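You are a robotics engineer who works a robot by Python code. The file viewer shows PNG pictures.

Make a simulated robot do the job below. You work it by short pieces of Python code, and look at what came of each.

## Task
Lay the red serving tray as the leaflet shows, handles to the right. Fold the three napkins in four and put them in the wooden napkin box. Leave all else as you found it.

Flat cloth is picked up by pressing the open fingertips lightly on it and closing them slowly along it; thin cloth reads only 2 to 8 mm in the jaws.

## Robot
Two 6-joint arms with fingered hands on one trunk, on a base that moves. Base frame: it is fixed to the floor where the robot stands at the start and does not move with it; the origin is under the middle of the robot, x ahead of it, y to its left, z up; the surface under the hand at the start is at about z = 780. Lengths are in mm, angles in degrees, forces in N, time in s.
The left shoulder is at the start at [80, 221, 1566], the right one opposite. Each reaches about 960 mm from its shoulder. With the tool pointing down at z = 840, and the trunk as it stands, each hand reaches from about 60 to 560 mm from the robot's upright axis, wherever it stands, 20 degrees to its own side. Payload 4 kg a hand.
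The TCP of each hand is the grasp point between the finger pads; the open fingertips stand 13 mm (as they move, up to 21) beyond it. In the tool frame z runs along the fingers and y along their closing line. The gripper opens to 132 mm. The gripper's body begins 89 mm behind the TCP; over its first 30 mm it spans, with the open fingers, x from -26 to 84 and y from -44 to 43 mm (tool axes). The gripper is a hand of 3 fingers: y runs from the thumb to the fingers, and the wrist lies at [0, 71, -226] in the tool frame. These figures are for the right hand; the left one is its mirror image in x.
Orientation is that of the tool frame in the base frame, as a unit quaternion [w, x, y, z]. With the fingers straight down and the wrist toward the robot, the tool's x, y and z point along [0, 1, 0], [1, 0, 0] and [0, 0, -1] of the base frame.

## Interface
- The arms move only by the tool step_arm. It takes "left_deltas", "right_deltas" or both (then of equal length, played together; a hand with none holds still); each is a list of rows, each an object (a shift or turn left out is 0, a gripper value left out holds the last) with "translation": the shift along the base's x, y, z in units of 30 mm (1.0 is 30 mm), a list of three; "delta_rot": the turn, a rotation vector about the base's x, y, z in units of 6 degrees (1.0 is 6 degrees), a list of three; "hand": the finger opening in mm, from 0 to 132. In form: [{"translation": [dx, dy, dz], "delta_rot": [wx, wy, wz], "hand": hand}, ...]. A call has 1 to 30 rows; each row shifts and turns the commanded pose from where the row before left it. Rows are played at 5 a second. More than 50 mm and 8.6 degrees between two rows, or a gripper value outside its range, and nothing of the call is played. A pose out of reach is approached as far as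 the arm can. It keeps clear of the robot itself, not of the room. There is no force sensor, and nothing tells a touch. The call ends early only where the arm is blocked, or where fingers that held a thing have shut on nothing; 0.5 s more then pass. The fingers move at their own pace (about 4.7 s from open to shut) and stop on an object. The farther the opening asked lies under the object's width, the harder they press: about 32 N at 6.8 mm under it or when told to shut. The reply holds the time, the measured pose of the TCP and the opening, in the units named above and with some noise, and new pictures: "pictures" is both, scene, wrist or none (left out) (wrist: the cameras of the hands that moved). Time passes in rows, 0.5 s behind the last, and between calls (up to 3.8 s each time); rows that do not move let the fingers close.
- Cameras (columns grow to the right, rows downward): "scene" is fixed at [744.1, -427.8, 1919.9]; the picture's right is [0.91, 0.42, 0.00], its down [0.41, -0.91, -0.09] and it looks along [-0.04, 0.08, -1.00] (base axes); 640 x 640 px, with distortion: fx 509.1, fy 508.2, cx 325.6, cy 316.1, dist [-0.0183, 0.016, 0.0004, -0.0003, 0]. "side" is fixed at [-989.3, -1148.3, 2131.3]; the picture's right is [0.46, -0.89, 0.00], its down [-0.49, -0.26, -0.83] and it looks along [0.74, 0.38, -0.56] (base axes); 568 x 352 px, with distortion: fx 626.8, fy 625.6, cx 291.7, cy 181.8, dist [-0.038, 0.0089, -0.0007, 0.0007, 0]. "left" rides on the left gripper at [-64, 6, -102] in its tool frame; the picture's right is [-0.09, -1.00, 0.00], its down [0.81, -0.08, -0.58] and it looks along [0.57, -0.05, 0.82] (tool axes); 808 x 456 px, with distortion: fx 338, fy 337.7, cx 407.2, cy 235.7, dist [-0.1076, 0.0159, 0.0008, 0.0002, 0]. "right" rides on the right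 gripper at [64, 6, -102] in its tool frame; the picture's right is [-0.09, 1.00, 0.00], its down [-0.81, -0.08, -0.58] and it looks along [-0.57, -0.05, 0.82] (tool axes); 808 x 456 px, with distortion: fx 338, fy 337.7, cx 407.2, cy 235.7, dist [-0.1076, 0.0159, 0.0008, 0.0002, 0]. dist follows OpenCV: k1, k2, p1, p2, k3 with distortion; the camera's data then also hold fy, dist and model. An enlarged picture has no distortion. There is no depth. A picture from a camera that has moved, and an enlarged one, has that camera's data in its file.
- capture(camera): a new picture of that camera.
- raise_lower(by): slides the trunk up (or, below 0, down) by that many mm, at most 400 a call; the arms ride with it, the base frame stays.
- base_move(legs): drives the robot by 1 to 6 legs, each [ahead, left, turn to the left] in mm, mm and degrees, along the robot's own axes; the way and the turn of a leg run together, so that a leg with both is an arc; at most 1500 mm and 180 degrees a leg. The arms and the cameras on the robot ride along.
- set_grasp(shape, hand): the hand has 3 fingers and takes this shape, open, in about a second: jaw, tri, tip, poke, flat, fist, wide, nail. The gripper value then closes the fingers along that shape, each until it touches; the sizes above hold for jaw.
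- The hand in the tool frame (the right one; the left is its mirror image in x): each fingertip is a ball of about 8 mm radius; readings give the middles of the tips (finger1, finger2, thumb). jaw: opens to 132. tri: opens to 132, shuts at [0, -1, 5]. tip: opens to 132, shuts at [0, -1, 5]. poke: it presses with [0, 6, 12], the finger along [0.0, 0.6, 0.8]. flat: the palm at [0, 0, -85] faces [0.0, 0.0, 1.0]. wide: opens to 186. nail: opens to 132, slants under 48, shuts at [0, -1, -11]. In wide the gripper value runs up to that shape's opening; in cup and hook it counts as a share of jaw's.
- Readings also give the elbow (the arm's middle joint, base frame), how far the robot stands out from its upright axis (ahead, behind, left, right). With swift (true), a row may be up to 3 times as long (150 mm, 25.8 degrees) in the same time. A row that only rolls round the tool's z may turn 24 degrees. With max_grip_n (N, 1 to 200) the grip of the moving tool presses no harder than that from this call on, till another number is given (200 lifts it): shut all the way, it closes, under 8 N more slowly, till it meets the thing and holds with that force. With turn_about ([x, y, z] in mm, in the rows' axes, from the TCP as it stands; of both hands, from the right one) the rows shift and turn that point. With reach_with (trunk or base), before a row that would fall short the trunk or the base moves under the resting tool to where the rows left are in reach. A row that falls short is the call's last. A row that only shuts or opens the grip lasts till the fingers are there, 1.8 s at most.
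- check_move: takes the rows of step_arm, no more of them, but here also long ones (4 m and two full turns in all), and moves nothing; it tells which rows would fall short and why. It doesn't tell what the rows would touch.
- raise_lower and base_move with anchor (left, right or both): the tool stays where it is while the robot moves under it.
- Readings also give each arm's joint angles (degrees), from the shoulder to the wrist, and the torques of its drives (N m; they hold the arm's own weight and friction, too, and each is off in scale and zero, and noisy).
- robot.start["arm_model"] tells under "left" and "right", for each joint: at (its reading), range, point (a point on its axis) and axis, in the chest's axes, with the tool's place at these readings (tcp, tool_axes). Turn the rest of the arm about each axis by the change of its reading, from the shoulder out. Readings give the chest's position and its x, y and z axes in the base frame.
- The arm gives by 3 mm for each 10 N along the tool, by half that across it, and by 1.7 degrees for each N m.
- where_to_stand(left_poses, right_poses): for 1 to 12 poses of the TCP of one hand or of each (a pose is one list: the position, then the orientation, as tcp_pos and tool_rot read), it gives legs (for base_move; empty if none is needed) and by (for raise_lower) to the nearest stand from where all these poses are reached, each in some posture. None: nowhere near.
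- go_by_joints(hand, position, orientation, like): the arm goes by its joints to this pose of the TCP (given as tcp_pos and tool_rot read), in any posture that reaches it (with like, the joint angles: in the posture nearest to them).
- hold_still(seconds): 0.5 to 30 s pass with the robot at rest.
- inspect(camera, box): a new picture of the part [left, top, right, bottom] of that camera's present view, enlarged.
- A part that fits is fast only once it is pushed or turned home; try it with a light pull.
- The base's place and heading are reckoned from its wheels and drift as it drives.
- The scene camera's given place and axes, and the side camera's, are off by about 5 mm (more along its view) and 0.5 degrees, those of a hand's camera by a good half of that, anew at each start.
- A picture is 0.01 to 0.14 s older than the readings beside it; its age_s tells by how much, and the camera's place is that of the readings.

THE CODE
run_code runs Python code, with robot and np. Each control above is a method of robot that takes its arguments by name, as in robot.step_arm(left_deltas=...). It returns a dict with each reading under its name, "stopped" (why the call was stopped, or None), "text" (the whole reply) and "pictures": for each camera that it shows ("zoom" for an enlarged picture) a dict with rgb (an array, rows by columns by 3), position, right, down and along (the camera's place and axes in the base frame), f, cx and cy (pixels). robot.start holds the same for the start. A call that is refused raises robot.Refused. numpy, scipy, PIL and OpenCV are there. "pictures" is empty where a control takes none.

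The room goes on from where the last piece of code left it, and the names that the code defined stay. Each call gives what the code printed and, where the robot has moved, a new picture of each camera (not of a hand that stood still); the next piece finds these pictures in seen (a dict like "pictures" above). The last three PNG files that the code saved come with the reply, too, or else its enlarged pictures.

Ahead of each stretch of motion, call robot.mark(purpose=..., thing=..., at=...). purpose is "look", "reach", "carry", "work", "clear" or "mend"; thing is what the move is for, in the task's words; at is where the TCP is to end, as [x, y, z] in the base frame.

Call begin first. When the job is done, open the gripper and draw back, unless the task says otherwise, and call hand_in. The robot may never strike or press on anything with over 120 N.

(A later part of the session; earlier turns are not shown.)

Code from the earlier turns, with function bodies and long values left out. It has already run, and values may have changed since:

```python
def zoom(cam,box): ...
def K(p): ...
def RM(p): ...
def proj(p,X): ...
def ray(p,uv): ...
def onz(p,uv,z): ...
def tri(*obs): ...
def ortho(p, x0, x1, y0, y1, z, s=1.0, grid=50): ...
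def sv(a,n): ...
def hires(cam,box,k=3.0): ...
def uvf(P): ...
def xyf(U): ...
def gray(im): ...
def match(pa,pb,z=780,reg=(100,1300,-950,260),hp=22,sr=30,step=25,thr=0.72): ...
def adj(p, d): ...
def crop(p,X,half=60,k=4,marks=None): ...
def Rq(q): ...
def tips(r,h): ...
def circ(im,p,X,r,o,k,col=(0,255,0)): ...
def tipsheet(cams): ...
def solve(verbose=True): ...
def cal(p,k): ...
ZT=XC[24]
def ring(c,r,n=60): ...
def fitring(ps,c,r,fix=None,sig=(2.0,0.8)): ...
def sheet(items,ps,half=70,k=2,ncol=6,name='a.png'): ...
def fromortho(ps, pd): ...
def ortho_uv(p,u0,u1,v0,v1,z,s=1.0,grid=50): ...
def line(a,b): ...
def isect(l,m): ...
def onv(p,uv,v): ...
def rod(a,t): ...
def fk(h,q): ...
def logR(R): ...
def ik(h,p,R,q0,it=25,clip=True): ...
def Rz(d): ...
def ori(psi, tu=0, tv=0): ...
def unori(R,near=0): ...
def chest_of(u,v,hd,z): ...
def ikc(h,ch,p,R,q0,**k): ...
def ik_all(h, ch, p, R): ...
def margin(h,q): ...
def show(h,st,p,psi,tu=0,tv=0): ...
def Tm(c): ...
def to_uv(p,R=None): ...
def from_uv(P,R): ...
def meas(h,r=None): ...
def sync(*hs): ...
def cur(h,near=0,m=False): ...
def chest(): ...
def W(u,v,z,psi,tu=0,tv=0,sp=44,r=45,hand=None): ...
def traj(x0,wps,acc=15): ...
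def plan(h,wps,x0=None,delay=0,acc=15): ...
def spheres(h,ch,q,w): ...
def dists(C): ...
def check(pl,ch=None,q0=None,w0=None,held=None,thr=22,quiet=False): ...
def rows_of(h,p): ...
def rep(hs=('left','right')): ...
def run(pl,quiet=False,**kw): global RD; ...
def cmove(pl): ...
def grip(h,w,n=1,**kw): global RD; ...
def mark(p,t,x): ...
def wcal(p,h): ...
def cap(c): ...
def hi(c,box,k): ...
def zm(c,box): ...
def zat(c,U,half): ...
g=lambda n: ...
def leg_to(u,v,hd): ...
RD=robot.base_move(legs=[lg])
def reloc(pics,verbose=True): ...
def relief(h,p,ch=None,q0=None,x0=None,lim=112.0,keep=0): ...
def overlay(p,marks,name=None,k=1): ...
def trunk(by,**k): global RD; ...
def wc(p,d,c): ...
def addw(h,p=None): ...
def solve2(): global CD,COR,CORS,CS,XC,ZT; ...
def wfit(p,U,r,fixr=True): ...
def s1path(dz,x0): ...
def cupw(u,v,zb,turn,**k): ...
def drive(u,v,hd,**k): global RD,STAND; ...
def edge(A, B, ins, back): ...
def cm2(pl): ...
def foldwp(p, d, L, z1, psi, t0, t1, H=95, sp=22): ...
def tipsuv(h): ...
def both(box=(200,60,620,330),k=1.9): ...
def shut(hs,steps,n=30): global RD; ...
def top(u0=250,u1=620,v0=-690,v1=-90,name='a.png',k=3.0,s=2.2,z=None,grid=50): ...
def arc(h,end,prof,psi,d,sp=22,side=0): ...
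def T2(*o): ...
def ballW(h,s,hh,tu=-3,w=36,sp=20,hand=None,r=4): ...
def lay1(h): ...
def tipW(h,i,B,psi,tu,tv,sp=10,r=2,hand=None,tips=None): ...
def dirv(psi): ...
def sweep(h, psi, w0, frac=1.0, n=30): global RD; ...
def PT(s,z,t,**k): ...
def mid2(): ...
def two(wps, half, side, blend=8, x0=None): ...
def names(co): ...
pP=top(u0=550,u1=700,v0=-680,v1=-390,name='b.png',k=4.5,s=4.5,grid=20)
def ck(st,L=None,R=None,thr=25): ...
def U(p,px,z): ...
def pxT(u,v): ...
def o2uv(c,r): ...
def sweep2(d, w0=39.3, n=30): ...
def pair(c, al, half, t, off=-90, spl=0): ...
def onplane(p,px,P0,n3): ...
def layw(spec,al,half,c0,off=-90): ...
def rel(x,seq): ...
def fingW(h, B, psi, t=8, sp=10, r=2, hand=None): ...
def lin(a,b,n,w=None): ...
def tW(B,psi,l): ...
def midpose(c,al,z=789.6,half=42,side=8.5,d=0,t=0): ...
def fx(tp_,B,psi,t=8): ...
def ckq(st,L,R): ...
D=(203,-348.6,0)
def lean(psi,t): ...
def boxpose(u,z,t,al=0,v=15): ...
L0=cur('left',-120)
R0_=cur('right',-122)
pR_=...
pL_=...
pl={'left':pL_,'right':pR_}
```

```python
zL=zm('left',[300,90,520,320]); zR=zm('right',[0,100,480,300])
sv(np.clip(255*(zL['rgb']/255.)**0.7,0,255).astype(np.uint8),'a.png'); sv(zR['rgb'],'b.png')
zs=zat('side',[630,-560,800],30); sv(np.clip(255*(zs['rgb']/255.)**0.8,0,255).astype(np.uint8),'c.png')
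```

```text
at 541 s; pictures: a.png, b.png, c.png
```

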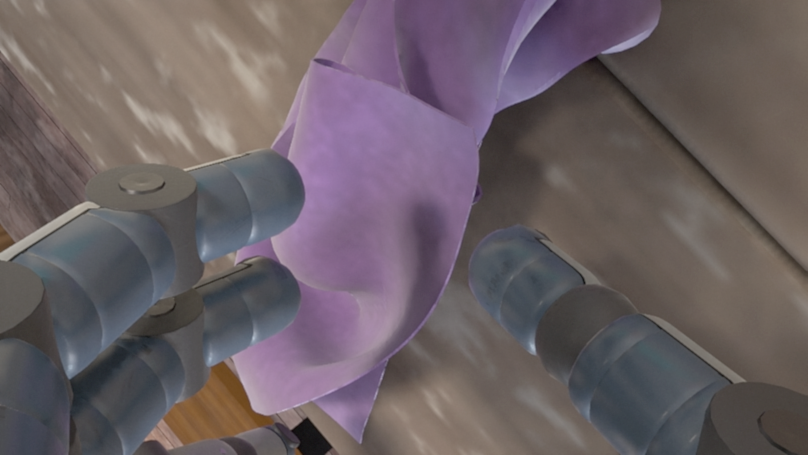

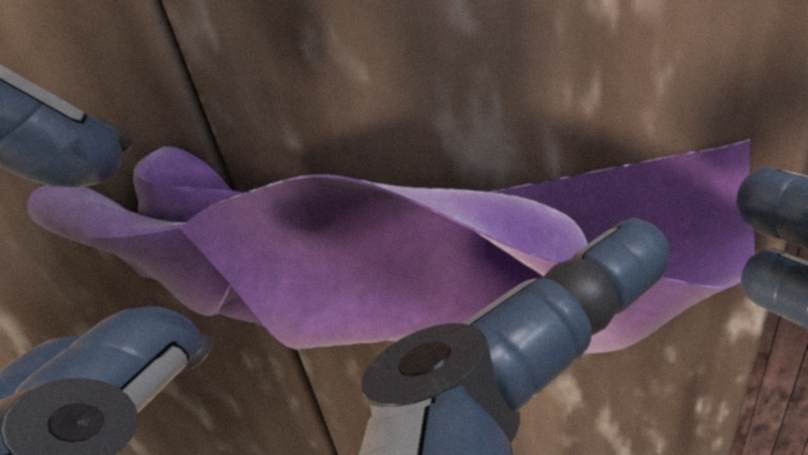

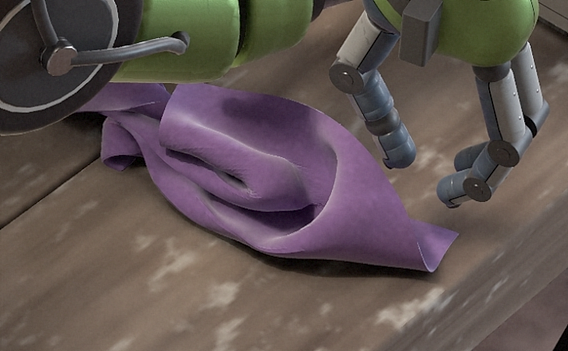

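```python
def dens(P,n=30):
    P=np.array(P,float); return np.vstack([np.linspace(P[i],P[i+1],n,endpoint=False) for i in range(len(P)-1)]+[P[-1:]])
def pxP(c,r): return proj(pP,xyf([[720-r/3.6,-390-c/3.6,ZT+8]]))[0]
eP=dens([pxP(*q) for q in [(349,313),(375,290),(400,277),(450,252),(500,238),(550,232),(600,237),(650,247),(700,263),(750,280),(800,290),(850,300),(900,316),(936,325)]],12)
def match(p,pts,q,poly):
    for a in pts:
        best=min(((max(T2((p,a),(q,b))[1]),i) for i,b in enumerate(poly)))
        print(a,T2((p,a),(q,poly[best[1]])))
print('C',T2((zL,[474,132]),(zR,[182,227])),T2((zL,[474,132]),(zs,[177,84])),T2((zL,[474,132]),(pP,pxP(349,313))))
print('B',T2((zL,[361,443]),(zR,[750,139])),T2((zs,[459,234]),(zR,[750,139])),T2((zR,[750,139]),(pP,pxP(897,162))))
print('C2',T2((zL,[314,60]),(zs,[160,142])))
eR=dens([(182,227),(215,203),(250,190),(290,179),(330,175),(380,183),(430,205),(480,232),(540,275)],10)
eS=dens([(177,84),(205,84),(240,90),(280,101),(320,113),(350,135),(385,180),(412,220),(422,250),(428,272)],10)
for a in [(478,165),(472,205),(458,255),(435,305),(405,345)]:
    best=min(((max(T2((zL,a),(zR,b))[1]),i) for i,b in enumerate(eR))); b2=min(((max(T2((zL,a),(zs,b))[1]),i) for i,b in enumerate(eS)))
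    print(a,T2((zL,a),(zR,eR[best[1]])),T2((zL,a),(zs,eS[b2[1]])))
print('B edge',U(zR,[755,250],783),'far edge',U(zR,[620,166],783),U(zR,[500,190],783),'tbl edge',U(zR,[770,310],782),U(zR,[735,440],782))
del match
```

```text
C (array([ 638. , -481. ,  816.7]), [1.4, 1.4]) (array([ 636.7, -480.5,  813.1]), [2.6, 2.6]) (array([ 638.6, -480.1,  817.1]), [0.9, 0.9])
B (array([ 674.3, -642.2,  782.7]), [1.2, 1.2]) (array([ 673.2, -642.5,  783.1]), [0.0, 0.0]) (array([ 673.6, -642.3,  782.9]), [0.5, 0.5])
C2 (array([ 593.4, -501.9,  811.3]), [0.8, 0.8])
(478, 165) (array([ 643.3, -489.4,  810.6]), [0.1, 0.1]) (array([ 643.7, -487.8,  812.6]), [0.3, 0.3])
(472, 205) (array([ 647.9, -500.7,  807.1]), [0.0, 0.0]) (array([ 649. , -496.7,  812.8]), [0.1, 0.1])
(458, 255) (array([ 653.3, -513.9,  808.2]), [0.7, 0.7]) (array([ 654.7, -509.3,  813.5]), [0.1, 0.1])
(435, 305) (array([ 658.7, -519.8,  821.1]), [1.2, 1.2]) (array([ 659.4, -525.2,  814.9]), [0.1, 0.1])
(405, 345) (array([ 661.8, -532.2,  826. ]), [0.2, 0.2]) (array([ 661.7, -541.7,  817.5]), [0.2, 0.2])
B edge [ 633.1 -651.7  783. ] far edge [ 658.7 -600.6  783. ] [ 644.9 -559.5  783. ] tbl edge [ 606.4 -663.1  782. ] [ 527.9 -661.7  782. ]
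at 541 s; pictures: none, as the robot has not moved
```

```python
import linecache
src=[(k,v) for k,v in linecache.cache.items() if len(v)>2 and any('def match(' in l for l in v[2])]
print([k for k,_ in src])
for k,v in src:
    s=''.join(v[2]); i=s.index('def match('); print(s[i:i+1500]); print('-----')
E=np.array([649,-499.]); d=dirv(-153)
L0=cur('left',-152)
pL_=plan('left',[W(*(E+3*d),820,-153,*lean(-153,37),sp=9,r=5),W(*(E+15*d),815,-153,*lean(-153,37),sp=5,r=1)],x0=L0)
check({'left':pL_,'right':[(cur('right',-77),None)]})
mark('reach','purple napkin',pL_[-1][0][:3])
run({'left':pL_})
print(tipsuv('left').round(1))
zL=zm('left',[290,90,540,320]); sv(np.clip(255*(zL['rgb']/255.)**0.7,0,255).astype(np.uint8),'a.png')
zR=zm('right',[0,100,300,280]); sv(zR['rgb'],'b.png')
```

```text
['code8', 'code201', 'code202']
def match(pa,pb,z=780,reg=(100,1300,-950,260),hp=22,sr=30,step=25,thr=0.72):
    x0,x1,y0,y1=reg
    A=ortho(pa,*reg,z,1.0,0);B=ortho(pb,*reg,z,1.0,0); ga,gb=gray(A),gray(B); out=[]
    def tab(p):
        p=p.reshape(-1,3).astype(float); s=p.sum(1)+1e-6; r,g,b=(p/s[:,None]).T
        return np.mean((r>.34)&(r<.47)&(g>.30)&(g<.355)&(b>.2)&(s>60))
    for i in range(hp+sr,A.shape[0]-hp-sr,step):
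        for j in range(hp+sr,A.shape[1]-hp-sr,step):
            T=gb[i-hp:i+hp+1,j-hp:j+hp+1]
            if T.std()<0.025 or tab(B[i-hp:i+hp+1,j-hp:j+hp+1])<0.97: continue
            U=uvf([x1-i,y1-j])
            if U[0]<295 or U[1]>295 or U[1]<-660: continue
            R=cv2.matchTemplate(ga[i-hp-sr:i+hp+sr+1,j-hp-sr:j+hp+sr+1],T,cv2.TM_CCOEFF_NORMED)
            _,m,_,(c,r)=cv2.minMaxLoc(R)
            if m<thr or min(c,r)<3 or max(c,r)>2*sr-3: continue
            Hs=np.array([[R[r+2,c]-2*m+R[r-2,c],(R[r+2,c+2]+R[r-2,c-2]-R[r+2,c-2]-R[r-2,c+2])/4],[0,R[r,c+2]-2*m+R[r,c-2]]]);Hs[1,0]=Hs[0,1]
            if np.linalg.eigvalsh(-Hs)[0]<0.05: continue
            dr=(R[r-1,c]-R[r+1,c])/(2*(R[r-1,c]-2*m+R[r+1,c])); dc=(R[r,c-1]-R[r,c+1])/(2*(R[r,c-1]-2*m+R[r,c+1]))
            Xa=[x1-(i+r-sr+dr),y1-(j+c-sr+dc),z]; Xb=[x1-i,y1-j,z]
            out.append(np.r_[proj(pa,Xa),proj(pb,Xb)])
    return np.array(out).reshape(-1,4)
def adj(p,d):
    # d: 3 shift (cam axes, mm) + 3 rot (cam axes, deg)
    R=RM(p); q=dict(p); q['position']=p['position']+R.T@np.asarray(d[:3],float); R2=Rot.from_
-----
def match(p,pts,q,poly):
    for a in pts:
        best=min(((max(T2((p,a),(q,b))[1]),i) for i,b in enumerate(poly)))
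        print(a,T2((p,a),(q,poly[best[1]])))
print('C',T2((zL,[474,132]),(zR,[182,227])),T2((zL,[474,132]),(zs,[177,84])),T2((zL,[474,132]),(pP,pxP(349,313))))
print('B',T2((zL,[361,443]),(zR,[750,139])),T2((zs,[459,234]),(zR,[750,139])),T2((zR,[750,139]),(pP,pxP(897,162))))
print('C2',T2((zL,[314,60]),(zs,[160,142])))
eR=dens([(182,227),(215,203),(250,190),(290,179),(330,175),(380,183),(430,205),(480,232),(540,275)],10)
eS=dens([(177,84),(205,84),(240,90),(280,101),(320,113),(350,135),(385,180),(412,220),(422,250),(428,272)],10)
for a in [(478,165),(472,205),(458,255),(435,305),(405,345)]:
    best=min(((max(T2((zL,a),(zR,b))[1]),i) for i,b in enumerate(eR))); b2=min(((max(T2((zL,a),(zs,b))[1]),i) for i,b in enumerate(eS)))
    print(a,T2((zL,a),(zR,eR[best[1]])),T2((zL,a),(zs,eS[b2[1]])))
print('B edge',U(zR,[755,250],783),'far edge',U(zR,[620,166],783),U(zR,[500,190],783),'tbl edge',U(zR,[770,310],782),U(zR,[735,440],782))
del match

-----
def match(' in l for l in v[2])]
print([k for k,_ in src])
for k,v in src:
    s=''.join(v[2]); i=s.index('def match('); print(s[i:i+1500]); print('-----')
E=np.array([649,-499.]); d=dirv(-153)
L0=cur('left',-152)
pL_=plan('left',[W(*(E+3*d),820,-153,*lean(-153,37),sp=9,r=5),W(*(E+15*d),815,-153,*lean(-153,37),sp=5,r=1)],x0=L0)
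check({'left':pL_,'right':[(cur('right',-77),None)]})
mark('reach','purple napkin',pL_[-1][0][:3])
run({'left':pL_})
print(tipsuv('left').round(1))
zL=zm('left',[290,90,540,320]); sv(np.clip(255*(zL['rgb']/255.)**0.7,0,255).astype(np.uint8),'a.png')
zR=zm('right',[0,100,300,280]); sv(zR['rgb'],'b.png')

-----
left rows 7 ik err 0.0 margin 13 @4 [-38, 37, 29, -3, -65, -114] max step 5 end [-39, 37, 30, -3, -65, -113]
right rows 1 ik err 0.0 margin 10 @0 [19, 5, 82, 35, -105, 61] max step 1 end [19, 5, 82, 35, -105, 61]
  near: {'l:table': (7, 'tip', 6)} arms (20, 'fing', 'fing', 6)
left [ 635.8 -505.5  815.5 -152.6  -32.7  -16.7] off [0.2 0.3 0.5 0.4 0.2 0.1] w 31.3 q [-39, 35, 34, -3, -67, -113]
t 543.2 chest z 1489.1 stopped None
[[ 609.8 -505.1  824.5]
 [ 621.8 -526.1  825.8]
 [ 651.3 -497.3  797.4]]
at 543 s; pictures: scene, left, side, a.png, b.png
```

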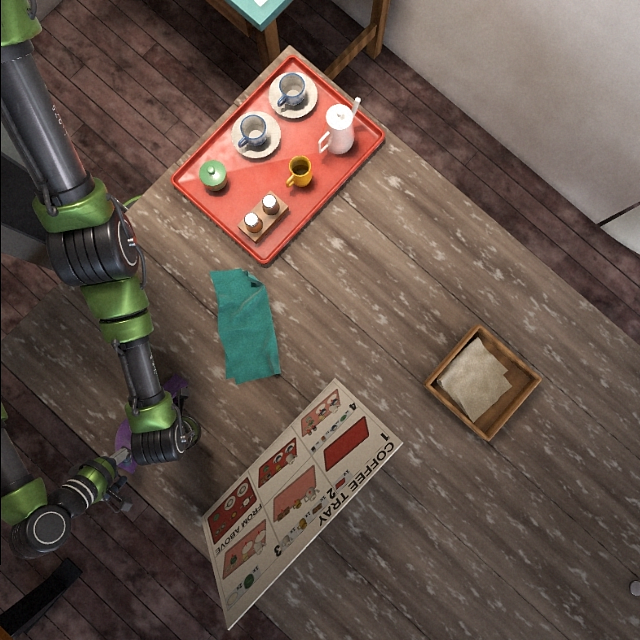

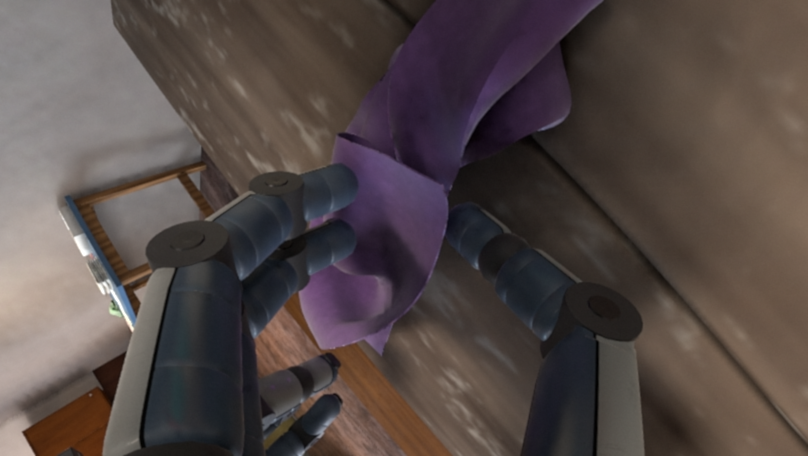

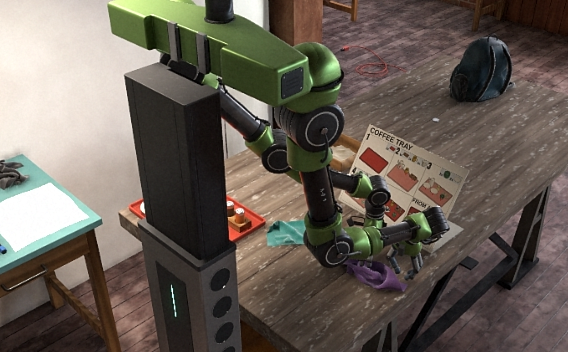

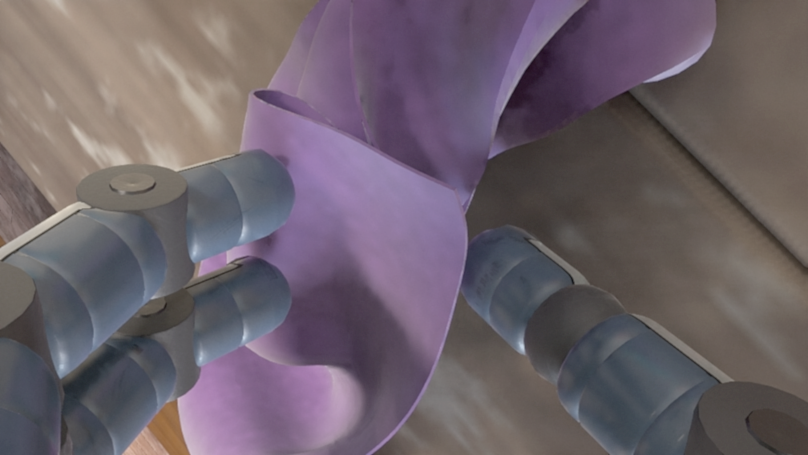

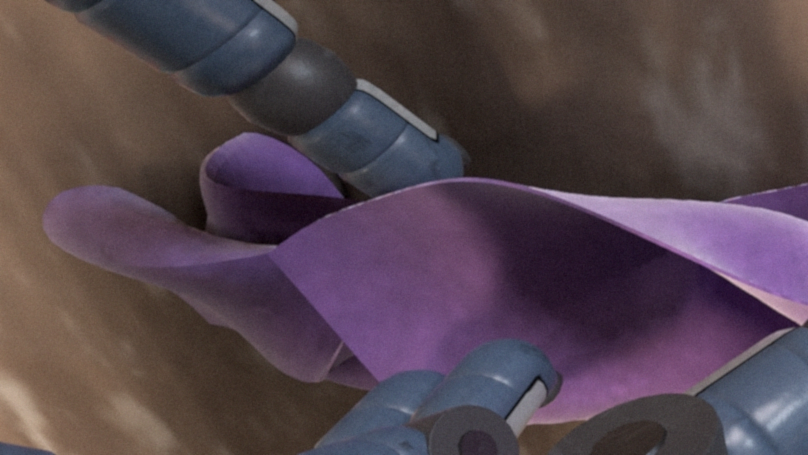

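```python
s=''.join(linecache.cache['code8'][2]); i=s.index('def match('); j=s.index('def adj(',i); exec(s[i:j],globals())
L0=cur('left',-152)
p=[(np.r_[L0[:2]+d*a,L0[2]+b,L0[3:]],w) for a,b,w in [(1,0.5,26.),(2,1,21.),(2.5,2,16.),(2.5,3,0.),(2.5,3.5,0.),(2.5,4,0.)]]
run({'left':p},max_grip_n=30); shut(['left'],[0])
print(tipsuv('left').round(1))
zL=zm('left',[290,90,540,320]); sv(np.clip(255*(zL['rgb']/255.)**0.7,0,255).astype(np.uint8),'a.png')
zR=zm('right',[0,100,300,280]); sv(zR['rgb'],'b.png')
```

```text
left [ 632.8 -507.   818.7 -153.   -32.9  -16.4] off [-0.6 -0.1 -0.3  0.   0.   0.4] w 10.2 q [-39, 34, 36, -3, -68, -113]
t 545.0 chest z 1489.1 stopped None
[(9.6, [[-11.8, 4.9, 2.1], [11.5, 7.0, 3.4], [0.2, -4.5, -1.3]])] None
left [ 632.8 -507.   818.7 -153.   -32.9  -16.4] off [-0.6 -0.1 -0.3  0.   0.   0.4] w 9.6 q [-39, 34, 36, -3, -68, -113]
t 545.4 chest z 1489.1 stopped None
[[ 622.8 -498.9  820. ]
 [ 631.2 -520.7  820.1]
 [ 636.8 -505.2  817. ]]
at 546 s; pictures: scene, left, side, a.png, b.png
```

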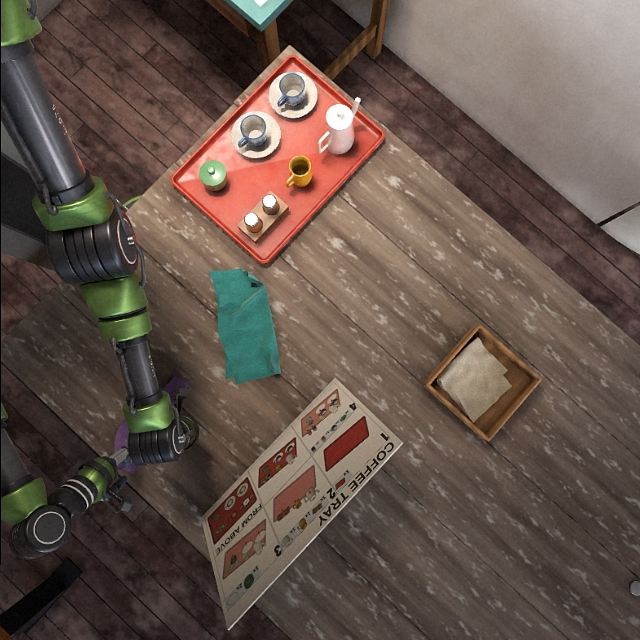

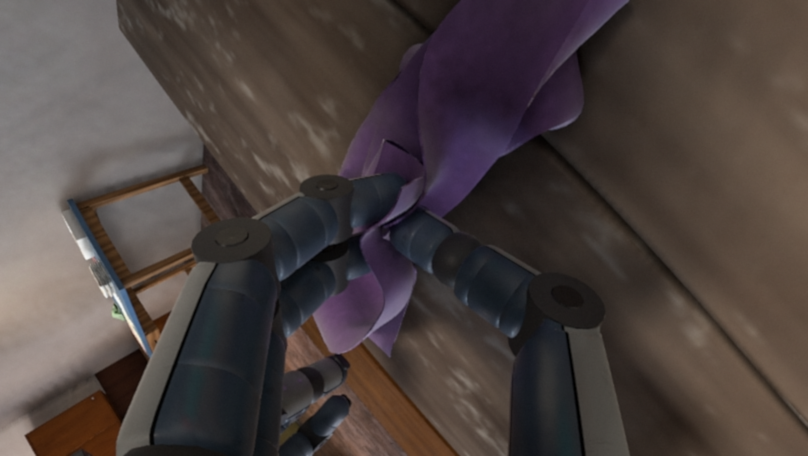

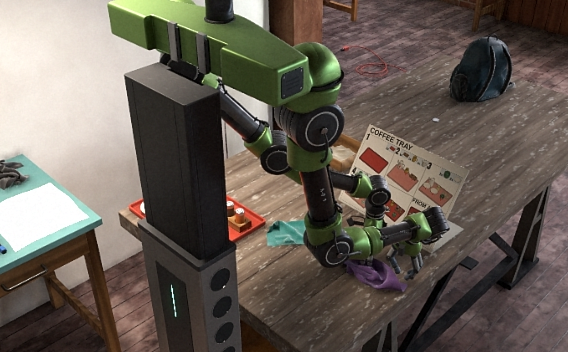

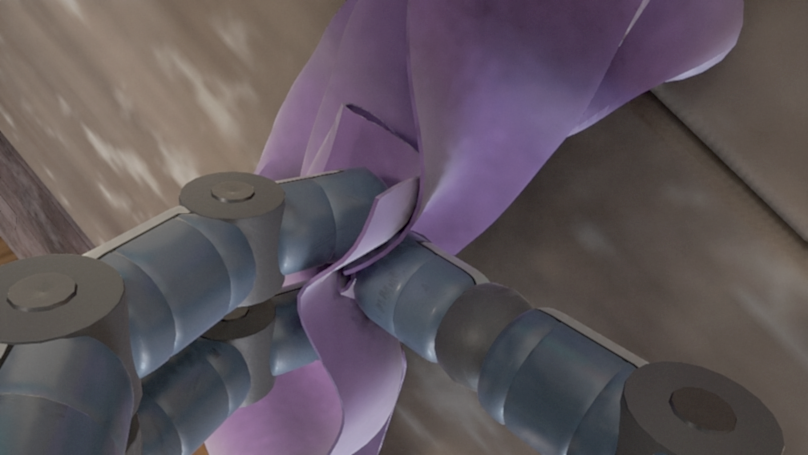

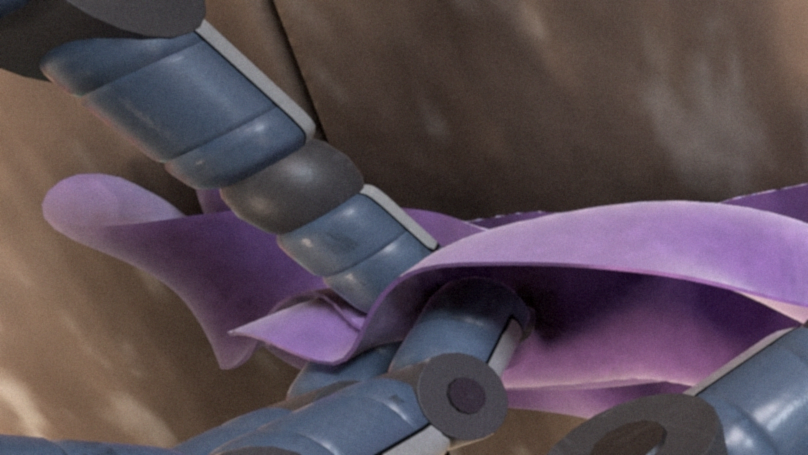

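```python
zL=zm('left',[350,160,470,260]); sv(np.clip(255*(zL['rgb']/255.)**0.6,0,255).astype(np.uint8),'a.png')
zR=zm('right',[50,160,200,260]); sv(np.clip(255*(zR['rgb']/255.)**0.8,0,255).astype(np.uint8),'b.png')
zs=zat('side',[625,-490,805],18); sv(np.clip(255*(zs['rgb']/255.)**0.7,0,255).astype(np.uint8),'c.png')
```

```text
at 550 s; pictures: a.png, b.png, c.png
```

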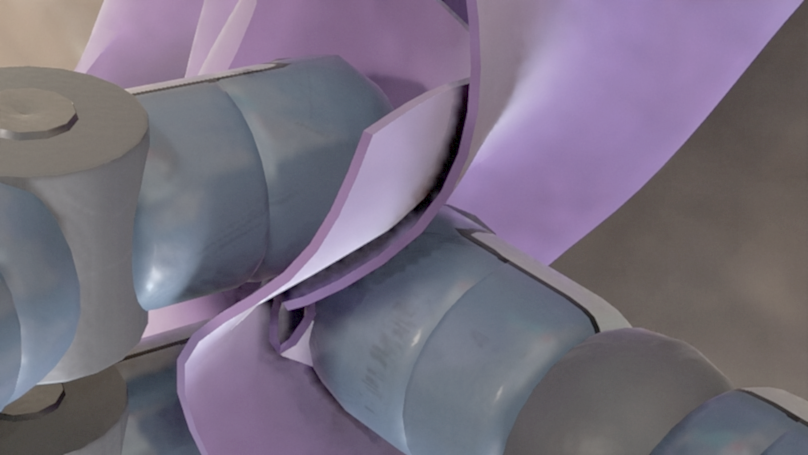

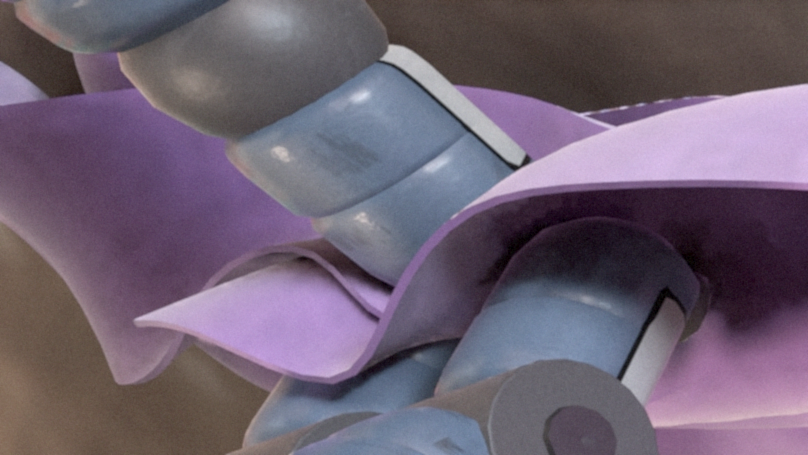

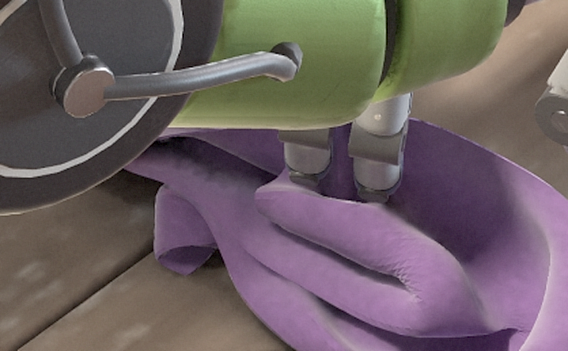

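```python
L0=cur('left',-152)
p=[(np.r_[L0[:2]+d*a,L0[2]+b,L0[3:]],w) for a,b,w in [(0,0,16.),(-2,1,22.),(-5,2,26.),(-8,3,26.),(-9,3,26.)]]
mark('mend','purple napkin',p[-1][0][:3])
run({'left':p})
print(tipsuv('left').round(1))
zL=zm('left',[320,110,540,290]); sv(np.clip(255*(zL['rgb']/255.)**0.6,0,255).astype(np.uint8),'a.png')
zR=zm('right',[0,120,220,260]); sv(np.clip(255*(zR['rgb']/255.)**0.8,0,255).astype(np.uint8),'b.png')
```

```text
left [ 640.3 -503.4  822.2 -153.   -32.9  -16.4] off [-1.2 -0.5  0.2  0.   0.   0.4] w 25.4 q [-38, 34, 35, -3, -68, -114]
t 551.9 chest z 1489.1 stopped None
[[ 617.7 -501.4  830.4]
 [ 628.4 -523.2  831. ]
 [ 654.5 -496.2  805.6]]
at 552 s; pictures: scene, left, side, a.png, b.png
```

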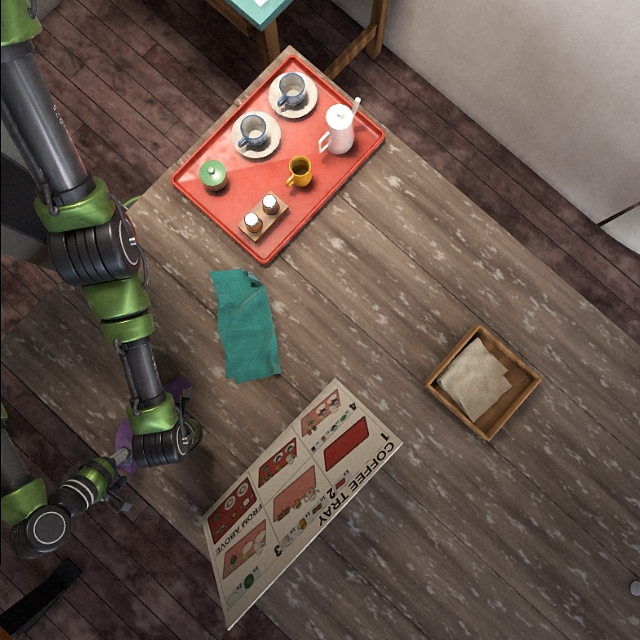

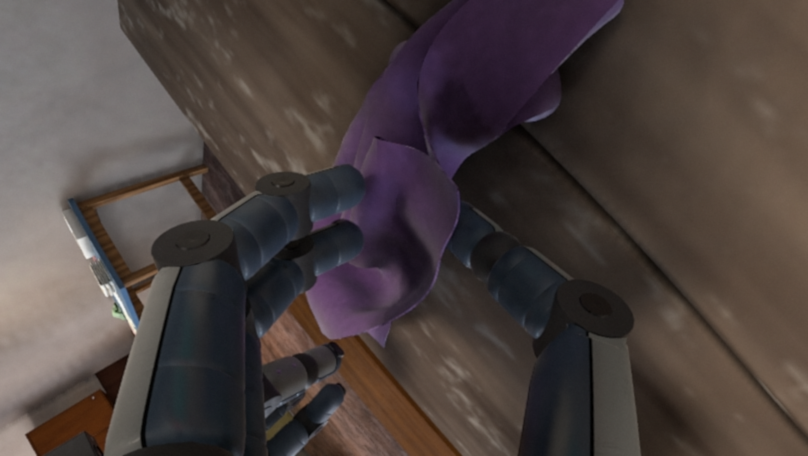

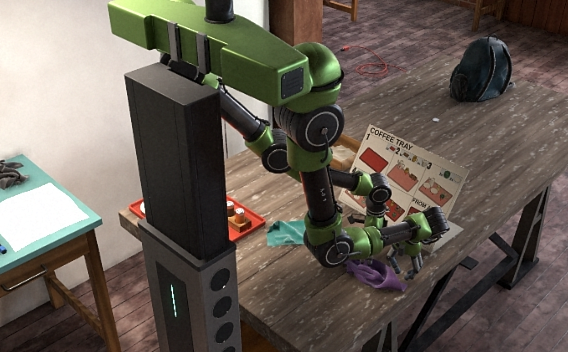

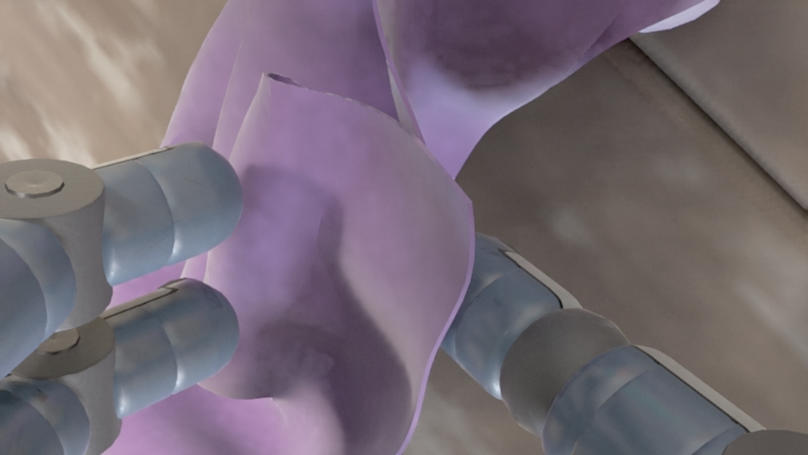

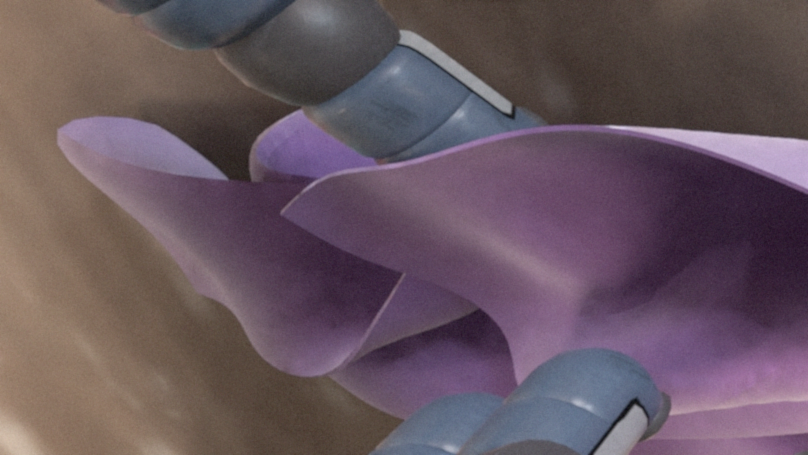

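```python
e2=dens([(374,0),(380,35),(390,70),(403,100),(425,145),(450,180)],10)
for a in [(403,275),(385,305),(365,338),(345,365)]:
    best=min(((max(T2((zR,a),(zL,b))[1]),i) for i,b in enumerate(e2))); print(a,e2[best[1]],T2((zR,a),(zL,e2[best[1]])))
print('C',T2((zR,[281,212]),(zL,[473,202])))
e1=dens([(473,202),(474,250),(467,295),(447,335),(428,380),(415,425),(400,453)],10)
for a in [(330,177),(400,165),(460,145),(520,130),(580,126)]:
    best=min(((max(T2((zR,a),(zL,b))[1]),i) for i,b in enumerate(e1))); print(a,e1[best[1]],T2((zR,a),(zL,e1[best[1]])))
pc=zat('scene',[640,-490,810],16); sv(pc['rgb'],'a.png')
```

```text
(403, 275) [409.6 113.5] (array([ 630.5, -481.4,  810.2]), [0.0, 0.0])
(385, 305) [390.  70.] (array([ 625.2, -477.9,  811.7]), [0.1, 0.1])
(365, 338) [374.6   3.5] (array([ 618.5, -472.4,  812.1]), [0.0, 0.0])
(345, 365) [374.   0.] (array([ 617.4, -471.2,  815.2]), [2.0, 2.0])
C (array([ 645.9, -478.1,  819.7]), [1.1, 1.1])
(330, 177) [473.7 235.6] (array([ 649.5, -483.6,  816.2]), [0.0, 0.0])
(400, 165) [474. 250.] (array([ 650.1, -489.1,  810.8]), [0.0, 0.0])
(460, 145) [467.7 290.5] (array([ 653.2, -496.8,  808.3]), [0.1, 0.1])
(520, 130) [428. 380.] (array([ 658.9, -510.8,  813.2]), [0.0, 0.0])
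(580, 126) [431.8 371. ] (array([ 658. , -514.7,  807.1]), [0.0, 0.0])
at 552 s; pictures: a.png
```

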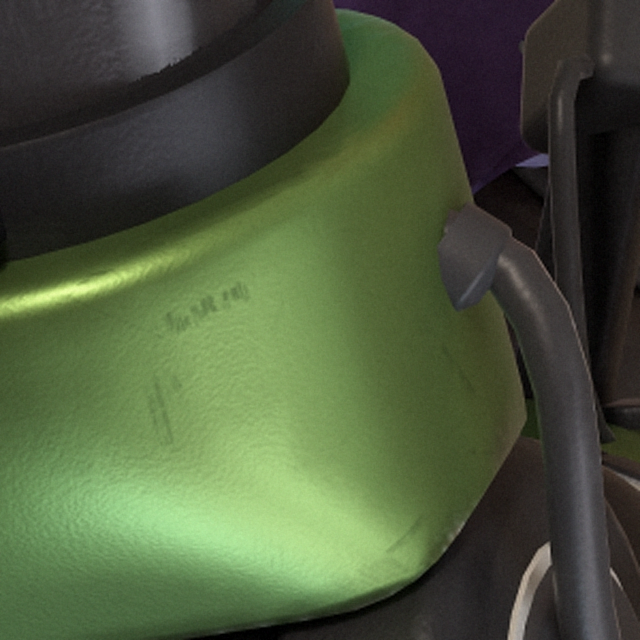

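```python
L0=cur('left',-152); print(L0)
e_=dirv(-63)
p=[(np.r_[L0[:2]+e_*s+d*a,L0[2]+b,L0[3:]],w) for s,a,b,w in [(4,0,0,26.),(9,0,0,26.),(13,1,0.5,26.),(14,2,1,21.),(14,3,2,16.),(14,3,3,0.),(14,3,4,0.),(14,3,4,0.)]]
check({'left':p,'right':[(cur('right',-77),None)]})
mark('reach','purple napkin',p[-1][0][:3])
run({'left':p},max_grip_n=30); shut(['left'],[0])
print(tipsuv('left').round(1))
zL=zm('left',[320,130,500,280]); sv(np.clip(255*(zL['rgb']/255.)**0.6,0,255).astype(np.uint8),'a.png')
zR=zm('right',[30,130,250,270]); sv(np.clip(255*(zR['rgb']/255.)**0.8,0,255).astype(np.uint8),'b.png')
```

```text
[ 641.4 -502.9  822.  -153.   -33.   -16.8]
left rows 8 ik err 0.0 margin 5 @3 [-39, 42, 21, -3, -62, -113] max step 6 end [-39, 40, 25, -3, -64, -113]
right rows 1 ik err 0.0 margin 10 @0 [19, 5, 82, 35, -105, 61] max step 1 end [19, 5, 82, 35, -105, 61]
  near: {'l:table': (16, 'tip', 1)} arms (9, 'fing', 'fing', 3)
left [ 644.9 -516.7  825.8 -153.   -32.9  -16.4] off [-0.2  0.  -0.2  0.   0.   0.4] w 0.0 q [-39, 38, 28, -3, -66, -113]
t 554.1 chest z 1489.1 stopped None
[(0.0, [[-12.2, 3.5, 5.6], [11.9, 4.5, 6.3], [-0.2, -4.0, 3.9]])] None
left [ 644.9 -516.7  825.8 -153.   -32.9  -16.4] off [-0.2  0.  -0.2  0.   0.   0.4] w 0.0 q [-39, 38, 28, -3, -66, -113]
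t 554.7 chest z 1489.1 stopped None
[[ 633.9 -508.6  823.5]
 [ 643.7 -530.6  823.4]
 [ 645.6 -516.1  820.3]]
at 555 s; pictures: scene, left, side, a.png, b.png
```

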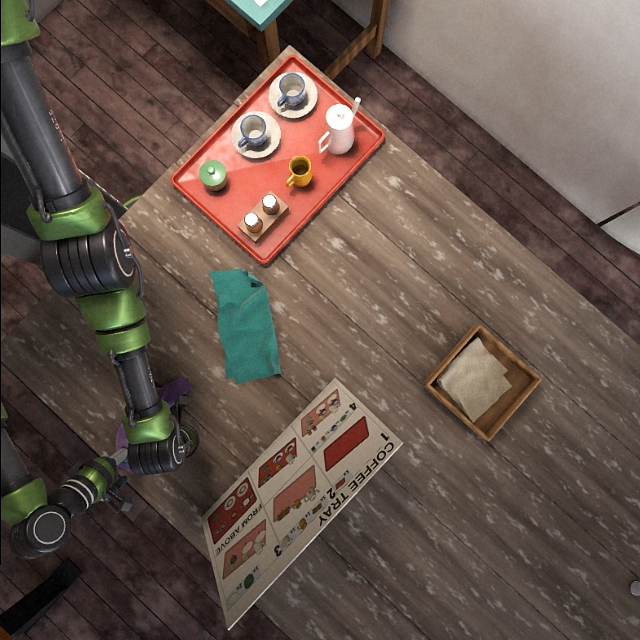

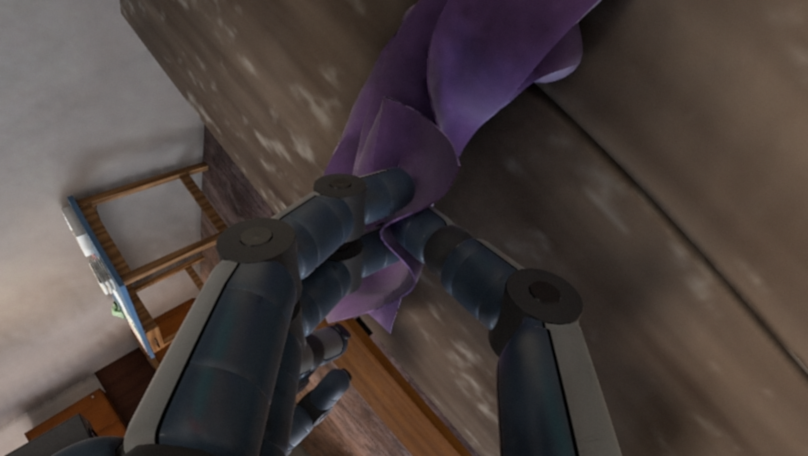

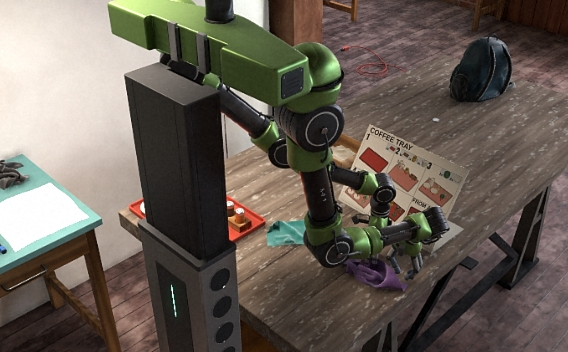

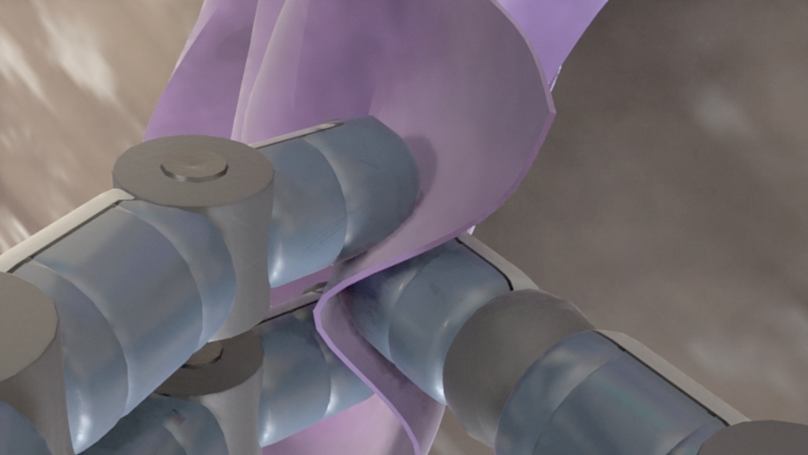

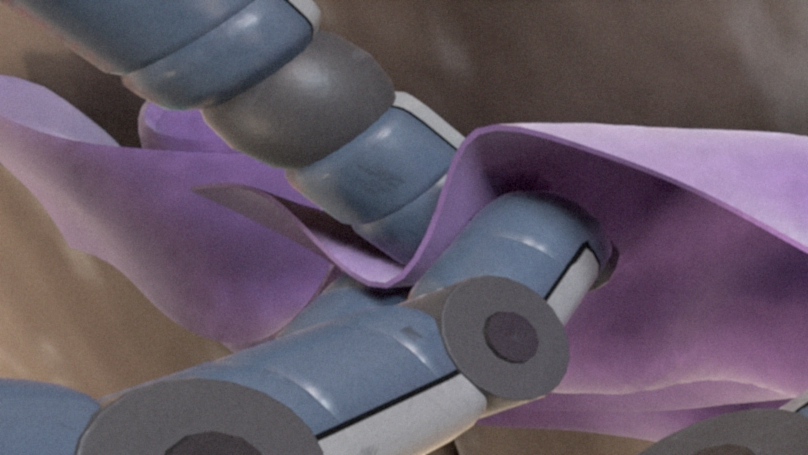

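```python
L0=cur('left',-152)
pL_=plan('left',[W(640,-513,842,-152,*lean(-152,34),sp=7,r=6),W(620,-503,862,-150,*lean(-150,26),sp=9,r=1)],x0=L0)
check({'left':pL_,'right':[(cur('right',-77),None)]})
mark('work','purple napkin',pL_[-1][0][:3])
run({'left':pL_})
print(RD['left_fingertips'])
zR=zm('right',[200,80,520,300]); T=tipsuv('right'); T[:,2]=ZT; sv(overlay(zR,list(T)),'b.png')
zs=zat('side',[630,-560,800],30); sv(np.clip(255*(zs['rgb']/255.)**0.8,0,255).astype(np.uint8),'c.png')
```

```text
left rows 9 ik err 0.0 margin 15 @0 [-39, 37, 31, -4, -67, -112] max step 7 end [-44, 23, 63, -14, -82, -105]
right rows 1 ik err 0.0 margin 10 @0 [19, 5, 82, 35, -105, 61] max step 1 end [19, 5, 82, 35, -105, 61]
  near: {} arms (13, 'fing', 'fing', 0)
left [ 619.3 -502.6  862.2 -149.8  -22.9  -12.9] off [-0.7  0.4  0.2  0.2 -0.4  0.1] w 0.0 q [-44, 22, 64, -13, -83, -105]
t 556.9 chest z 1489.1 stopped None
[[-12.2, 3.5, 5.6], [11.9, 4.5, 6.3], [-0.2, -4.0, 3.9]]
at 557 s; pictures: scene, left, side, b.png, c.png
```

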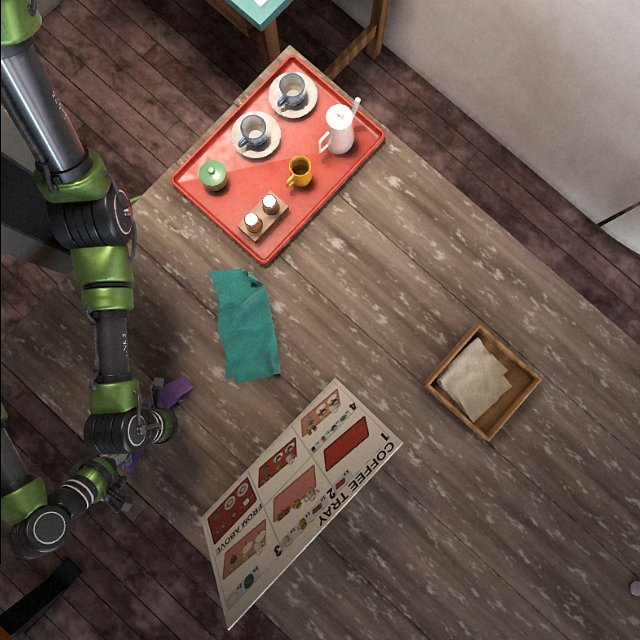

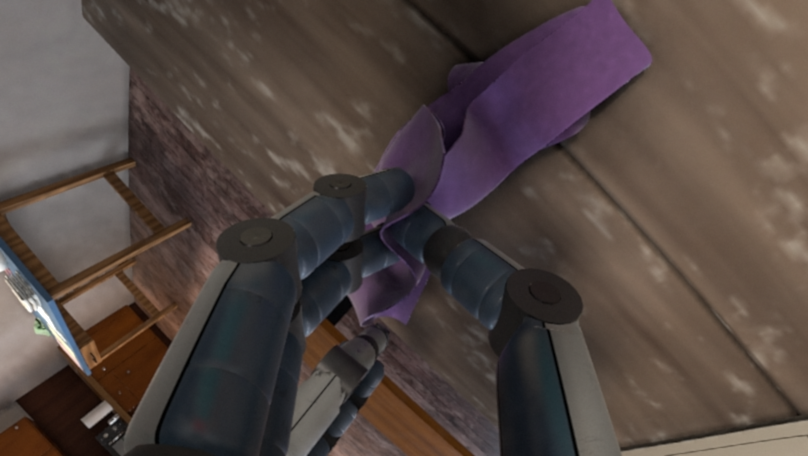

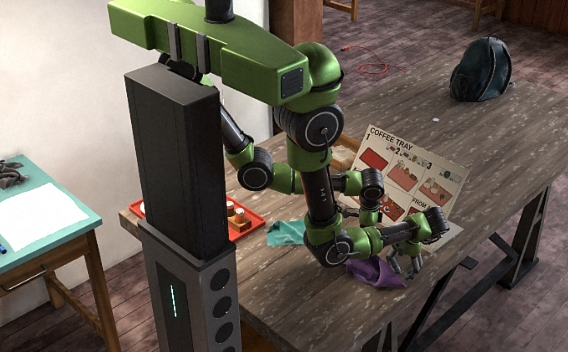

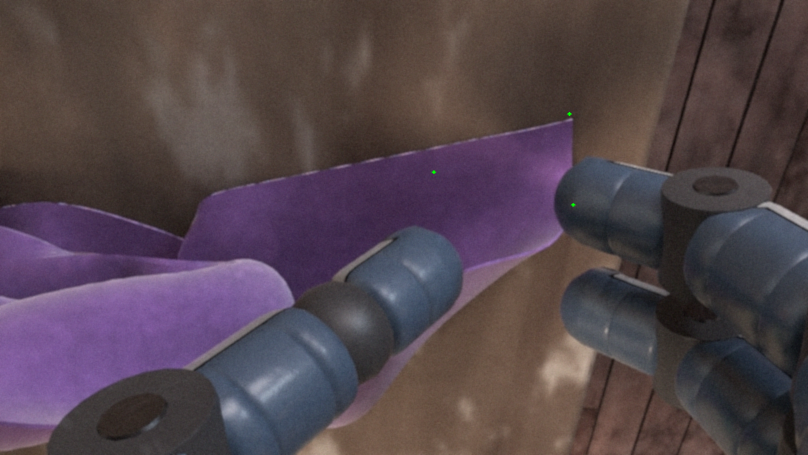

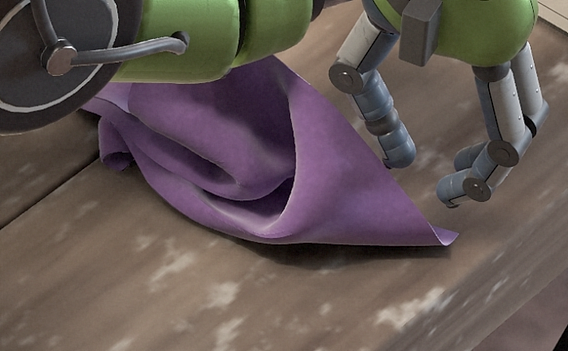

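```python
R0_=cur('right',-77)
w=tipW('right',2,[651.5,-613.5,786.0],-77,0,0); xr=w['x']; print(xr)
pR_=plan('right',[W(xr[0]+1,xr[1],810,-77,1,0,sp=10,r=5),W(*xr,sp=5,r=1)],x0=R0_)
check({'right':pR_,'left':[(cur('left',-150),None)]})
mark('reach','purple napkin',xr[:3])
run({'right':pR_})
print(tipsuv('right').round(1))
z1_=zm('right',[300,110,540,290]); sv(z1_['rgb'],'a.png')
```

```text
[ 654.8 -631.3  790.   -77.     0.     0. ]
left rows 1 ik err 0.0 margin 33 @0 [-44, 23, 63, -14, -82, -105] max step 1 end [-44, 23, 63, -14, -82, -105]
right rows 8 ik err 0.0 margin 11 @0 [19, 5, 81, 35, -104, 61] max step 2 end [19, 8, 70, 34, -100, 58]
  near: {'r:table': (-4, 'tip', 7)} arms (33, 'fing', 'fing', 0)
right [ 655.5 -631.5  794.2  -77.1    0.1    0.6] off [ 0.7 -0.2  4.2 -0.1  0.1  0.6] w 17.7 q [19, 7, 72, 34, -101, 58]
t 559.1 chest z 1489.2 stopped None
[[ 670.9 -645.2  789.2]
 [ 648.  -650.4  789.2]
 [ 652.2 -613.6  790.4]]
at 559 s; pictures: scene, right, side, a.png
```

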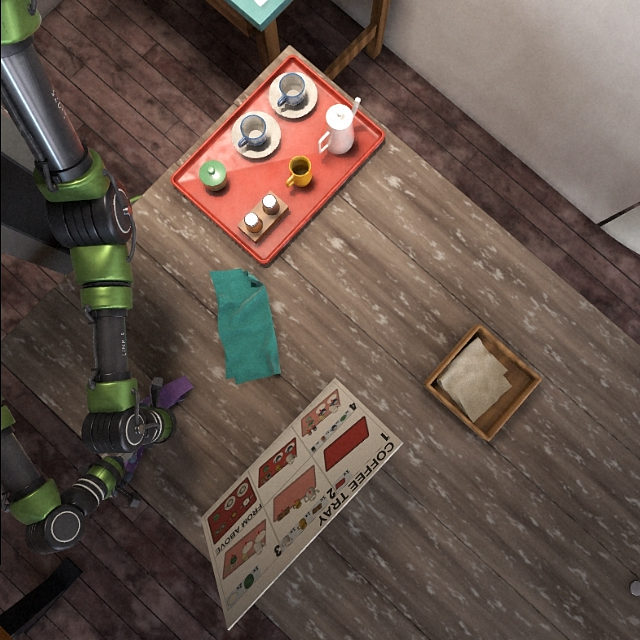

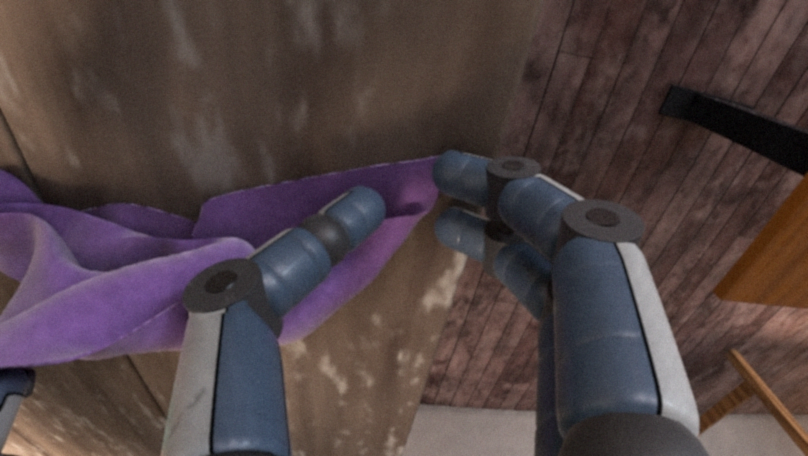

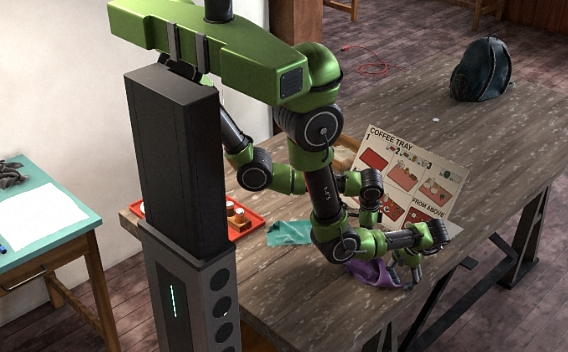

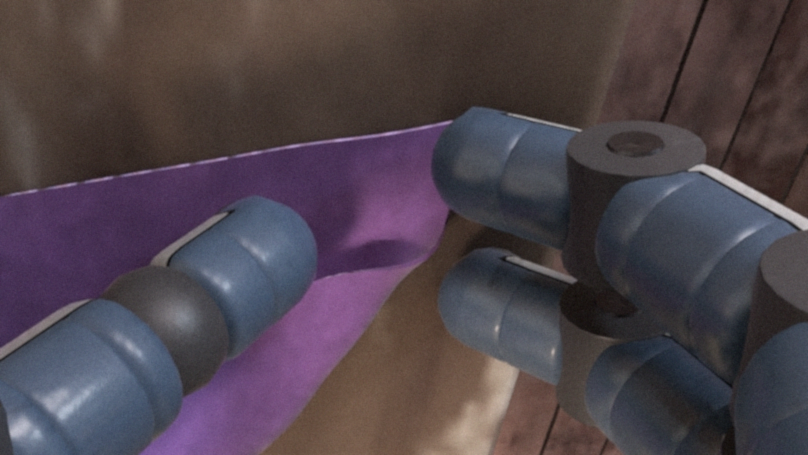

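```python
shut(['right'],[14,0,0])
print(tipsuv('right').round(1))
z2_=zm('right',[300,110,540,290]); sv(z2_['rgb'],'a.png')
zs=zat('side',[650,-625,800],16); sv(np.clip(255*(zs['rgb']/255.)**0.8,0,255).astype(np.uint8),'c.png')
```

```text
[(8.1, [[12.3, 4.2, 1.8], [-12.1, 5.8, 1.8], [0.1, -1.9, -2.7]])] None
right [ 654.3 -631.3  791.8  -77.1   -0.     0.5] off [-0.5 -0.   1.8 -0.1 -0.   0.5] w 8.1 q [19, 7, 72, 34, -101, 58]
t 560.6 chest z 1489.1 stopped None
[[ 667.2 -632.7  790. ]
 [ 643.8 -639.7  789.9]
 [ 653.9 -629.5  794.5]]
at 561 s; pictures: scene, right, side, a.png, c.png
```

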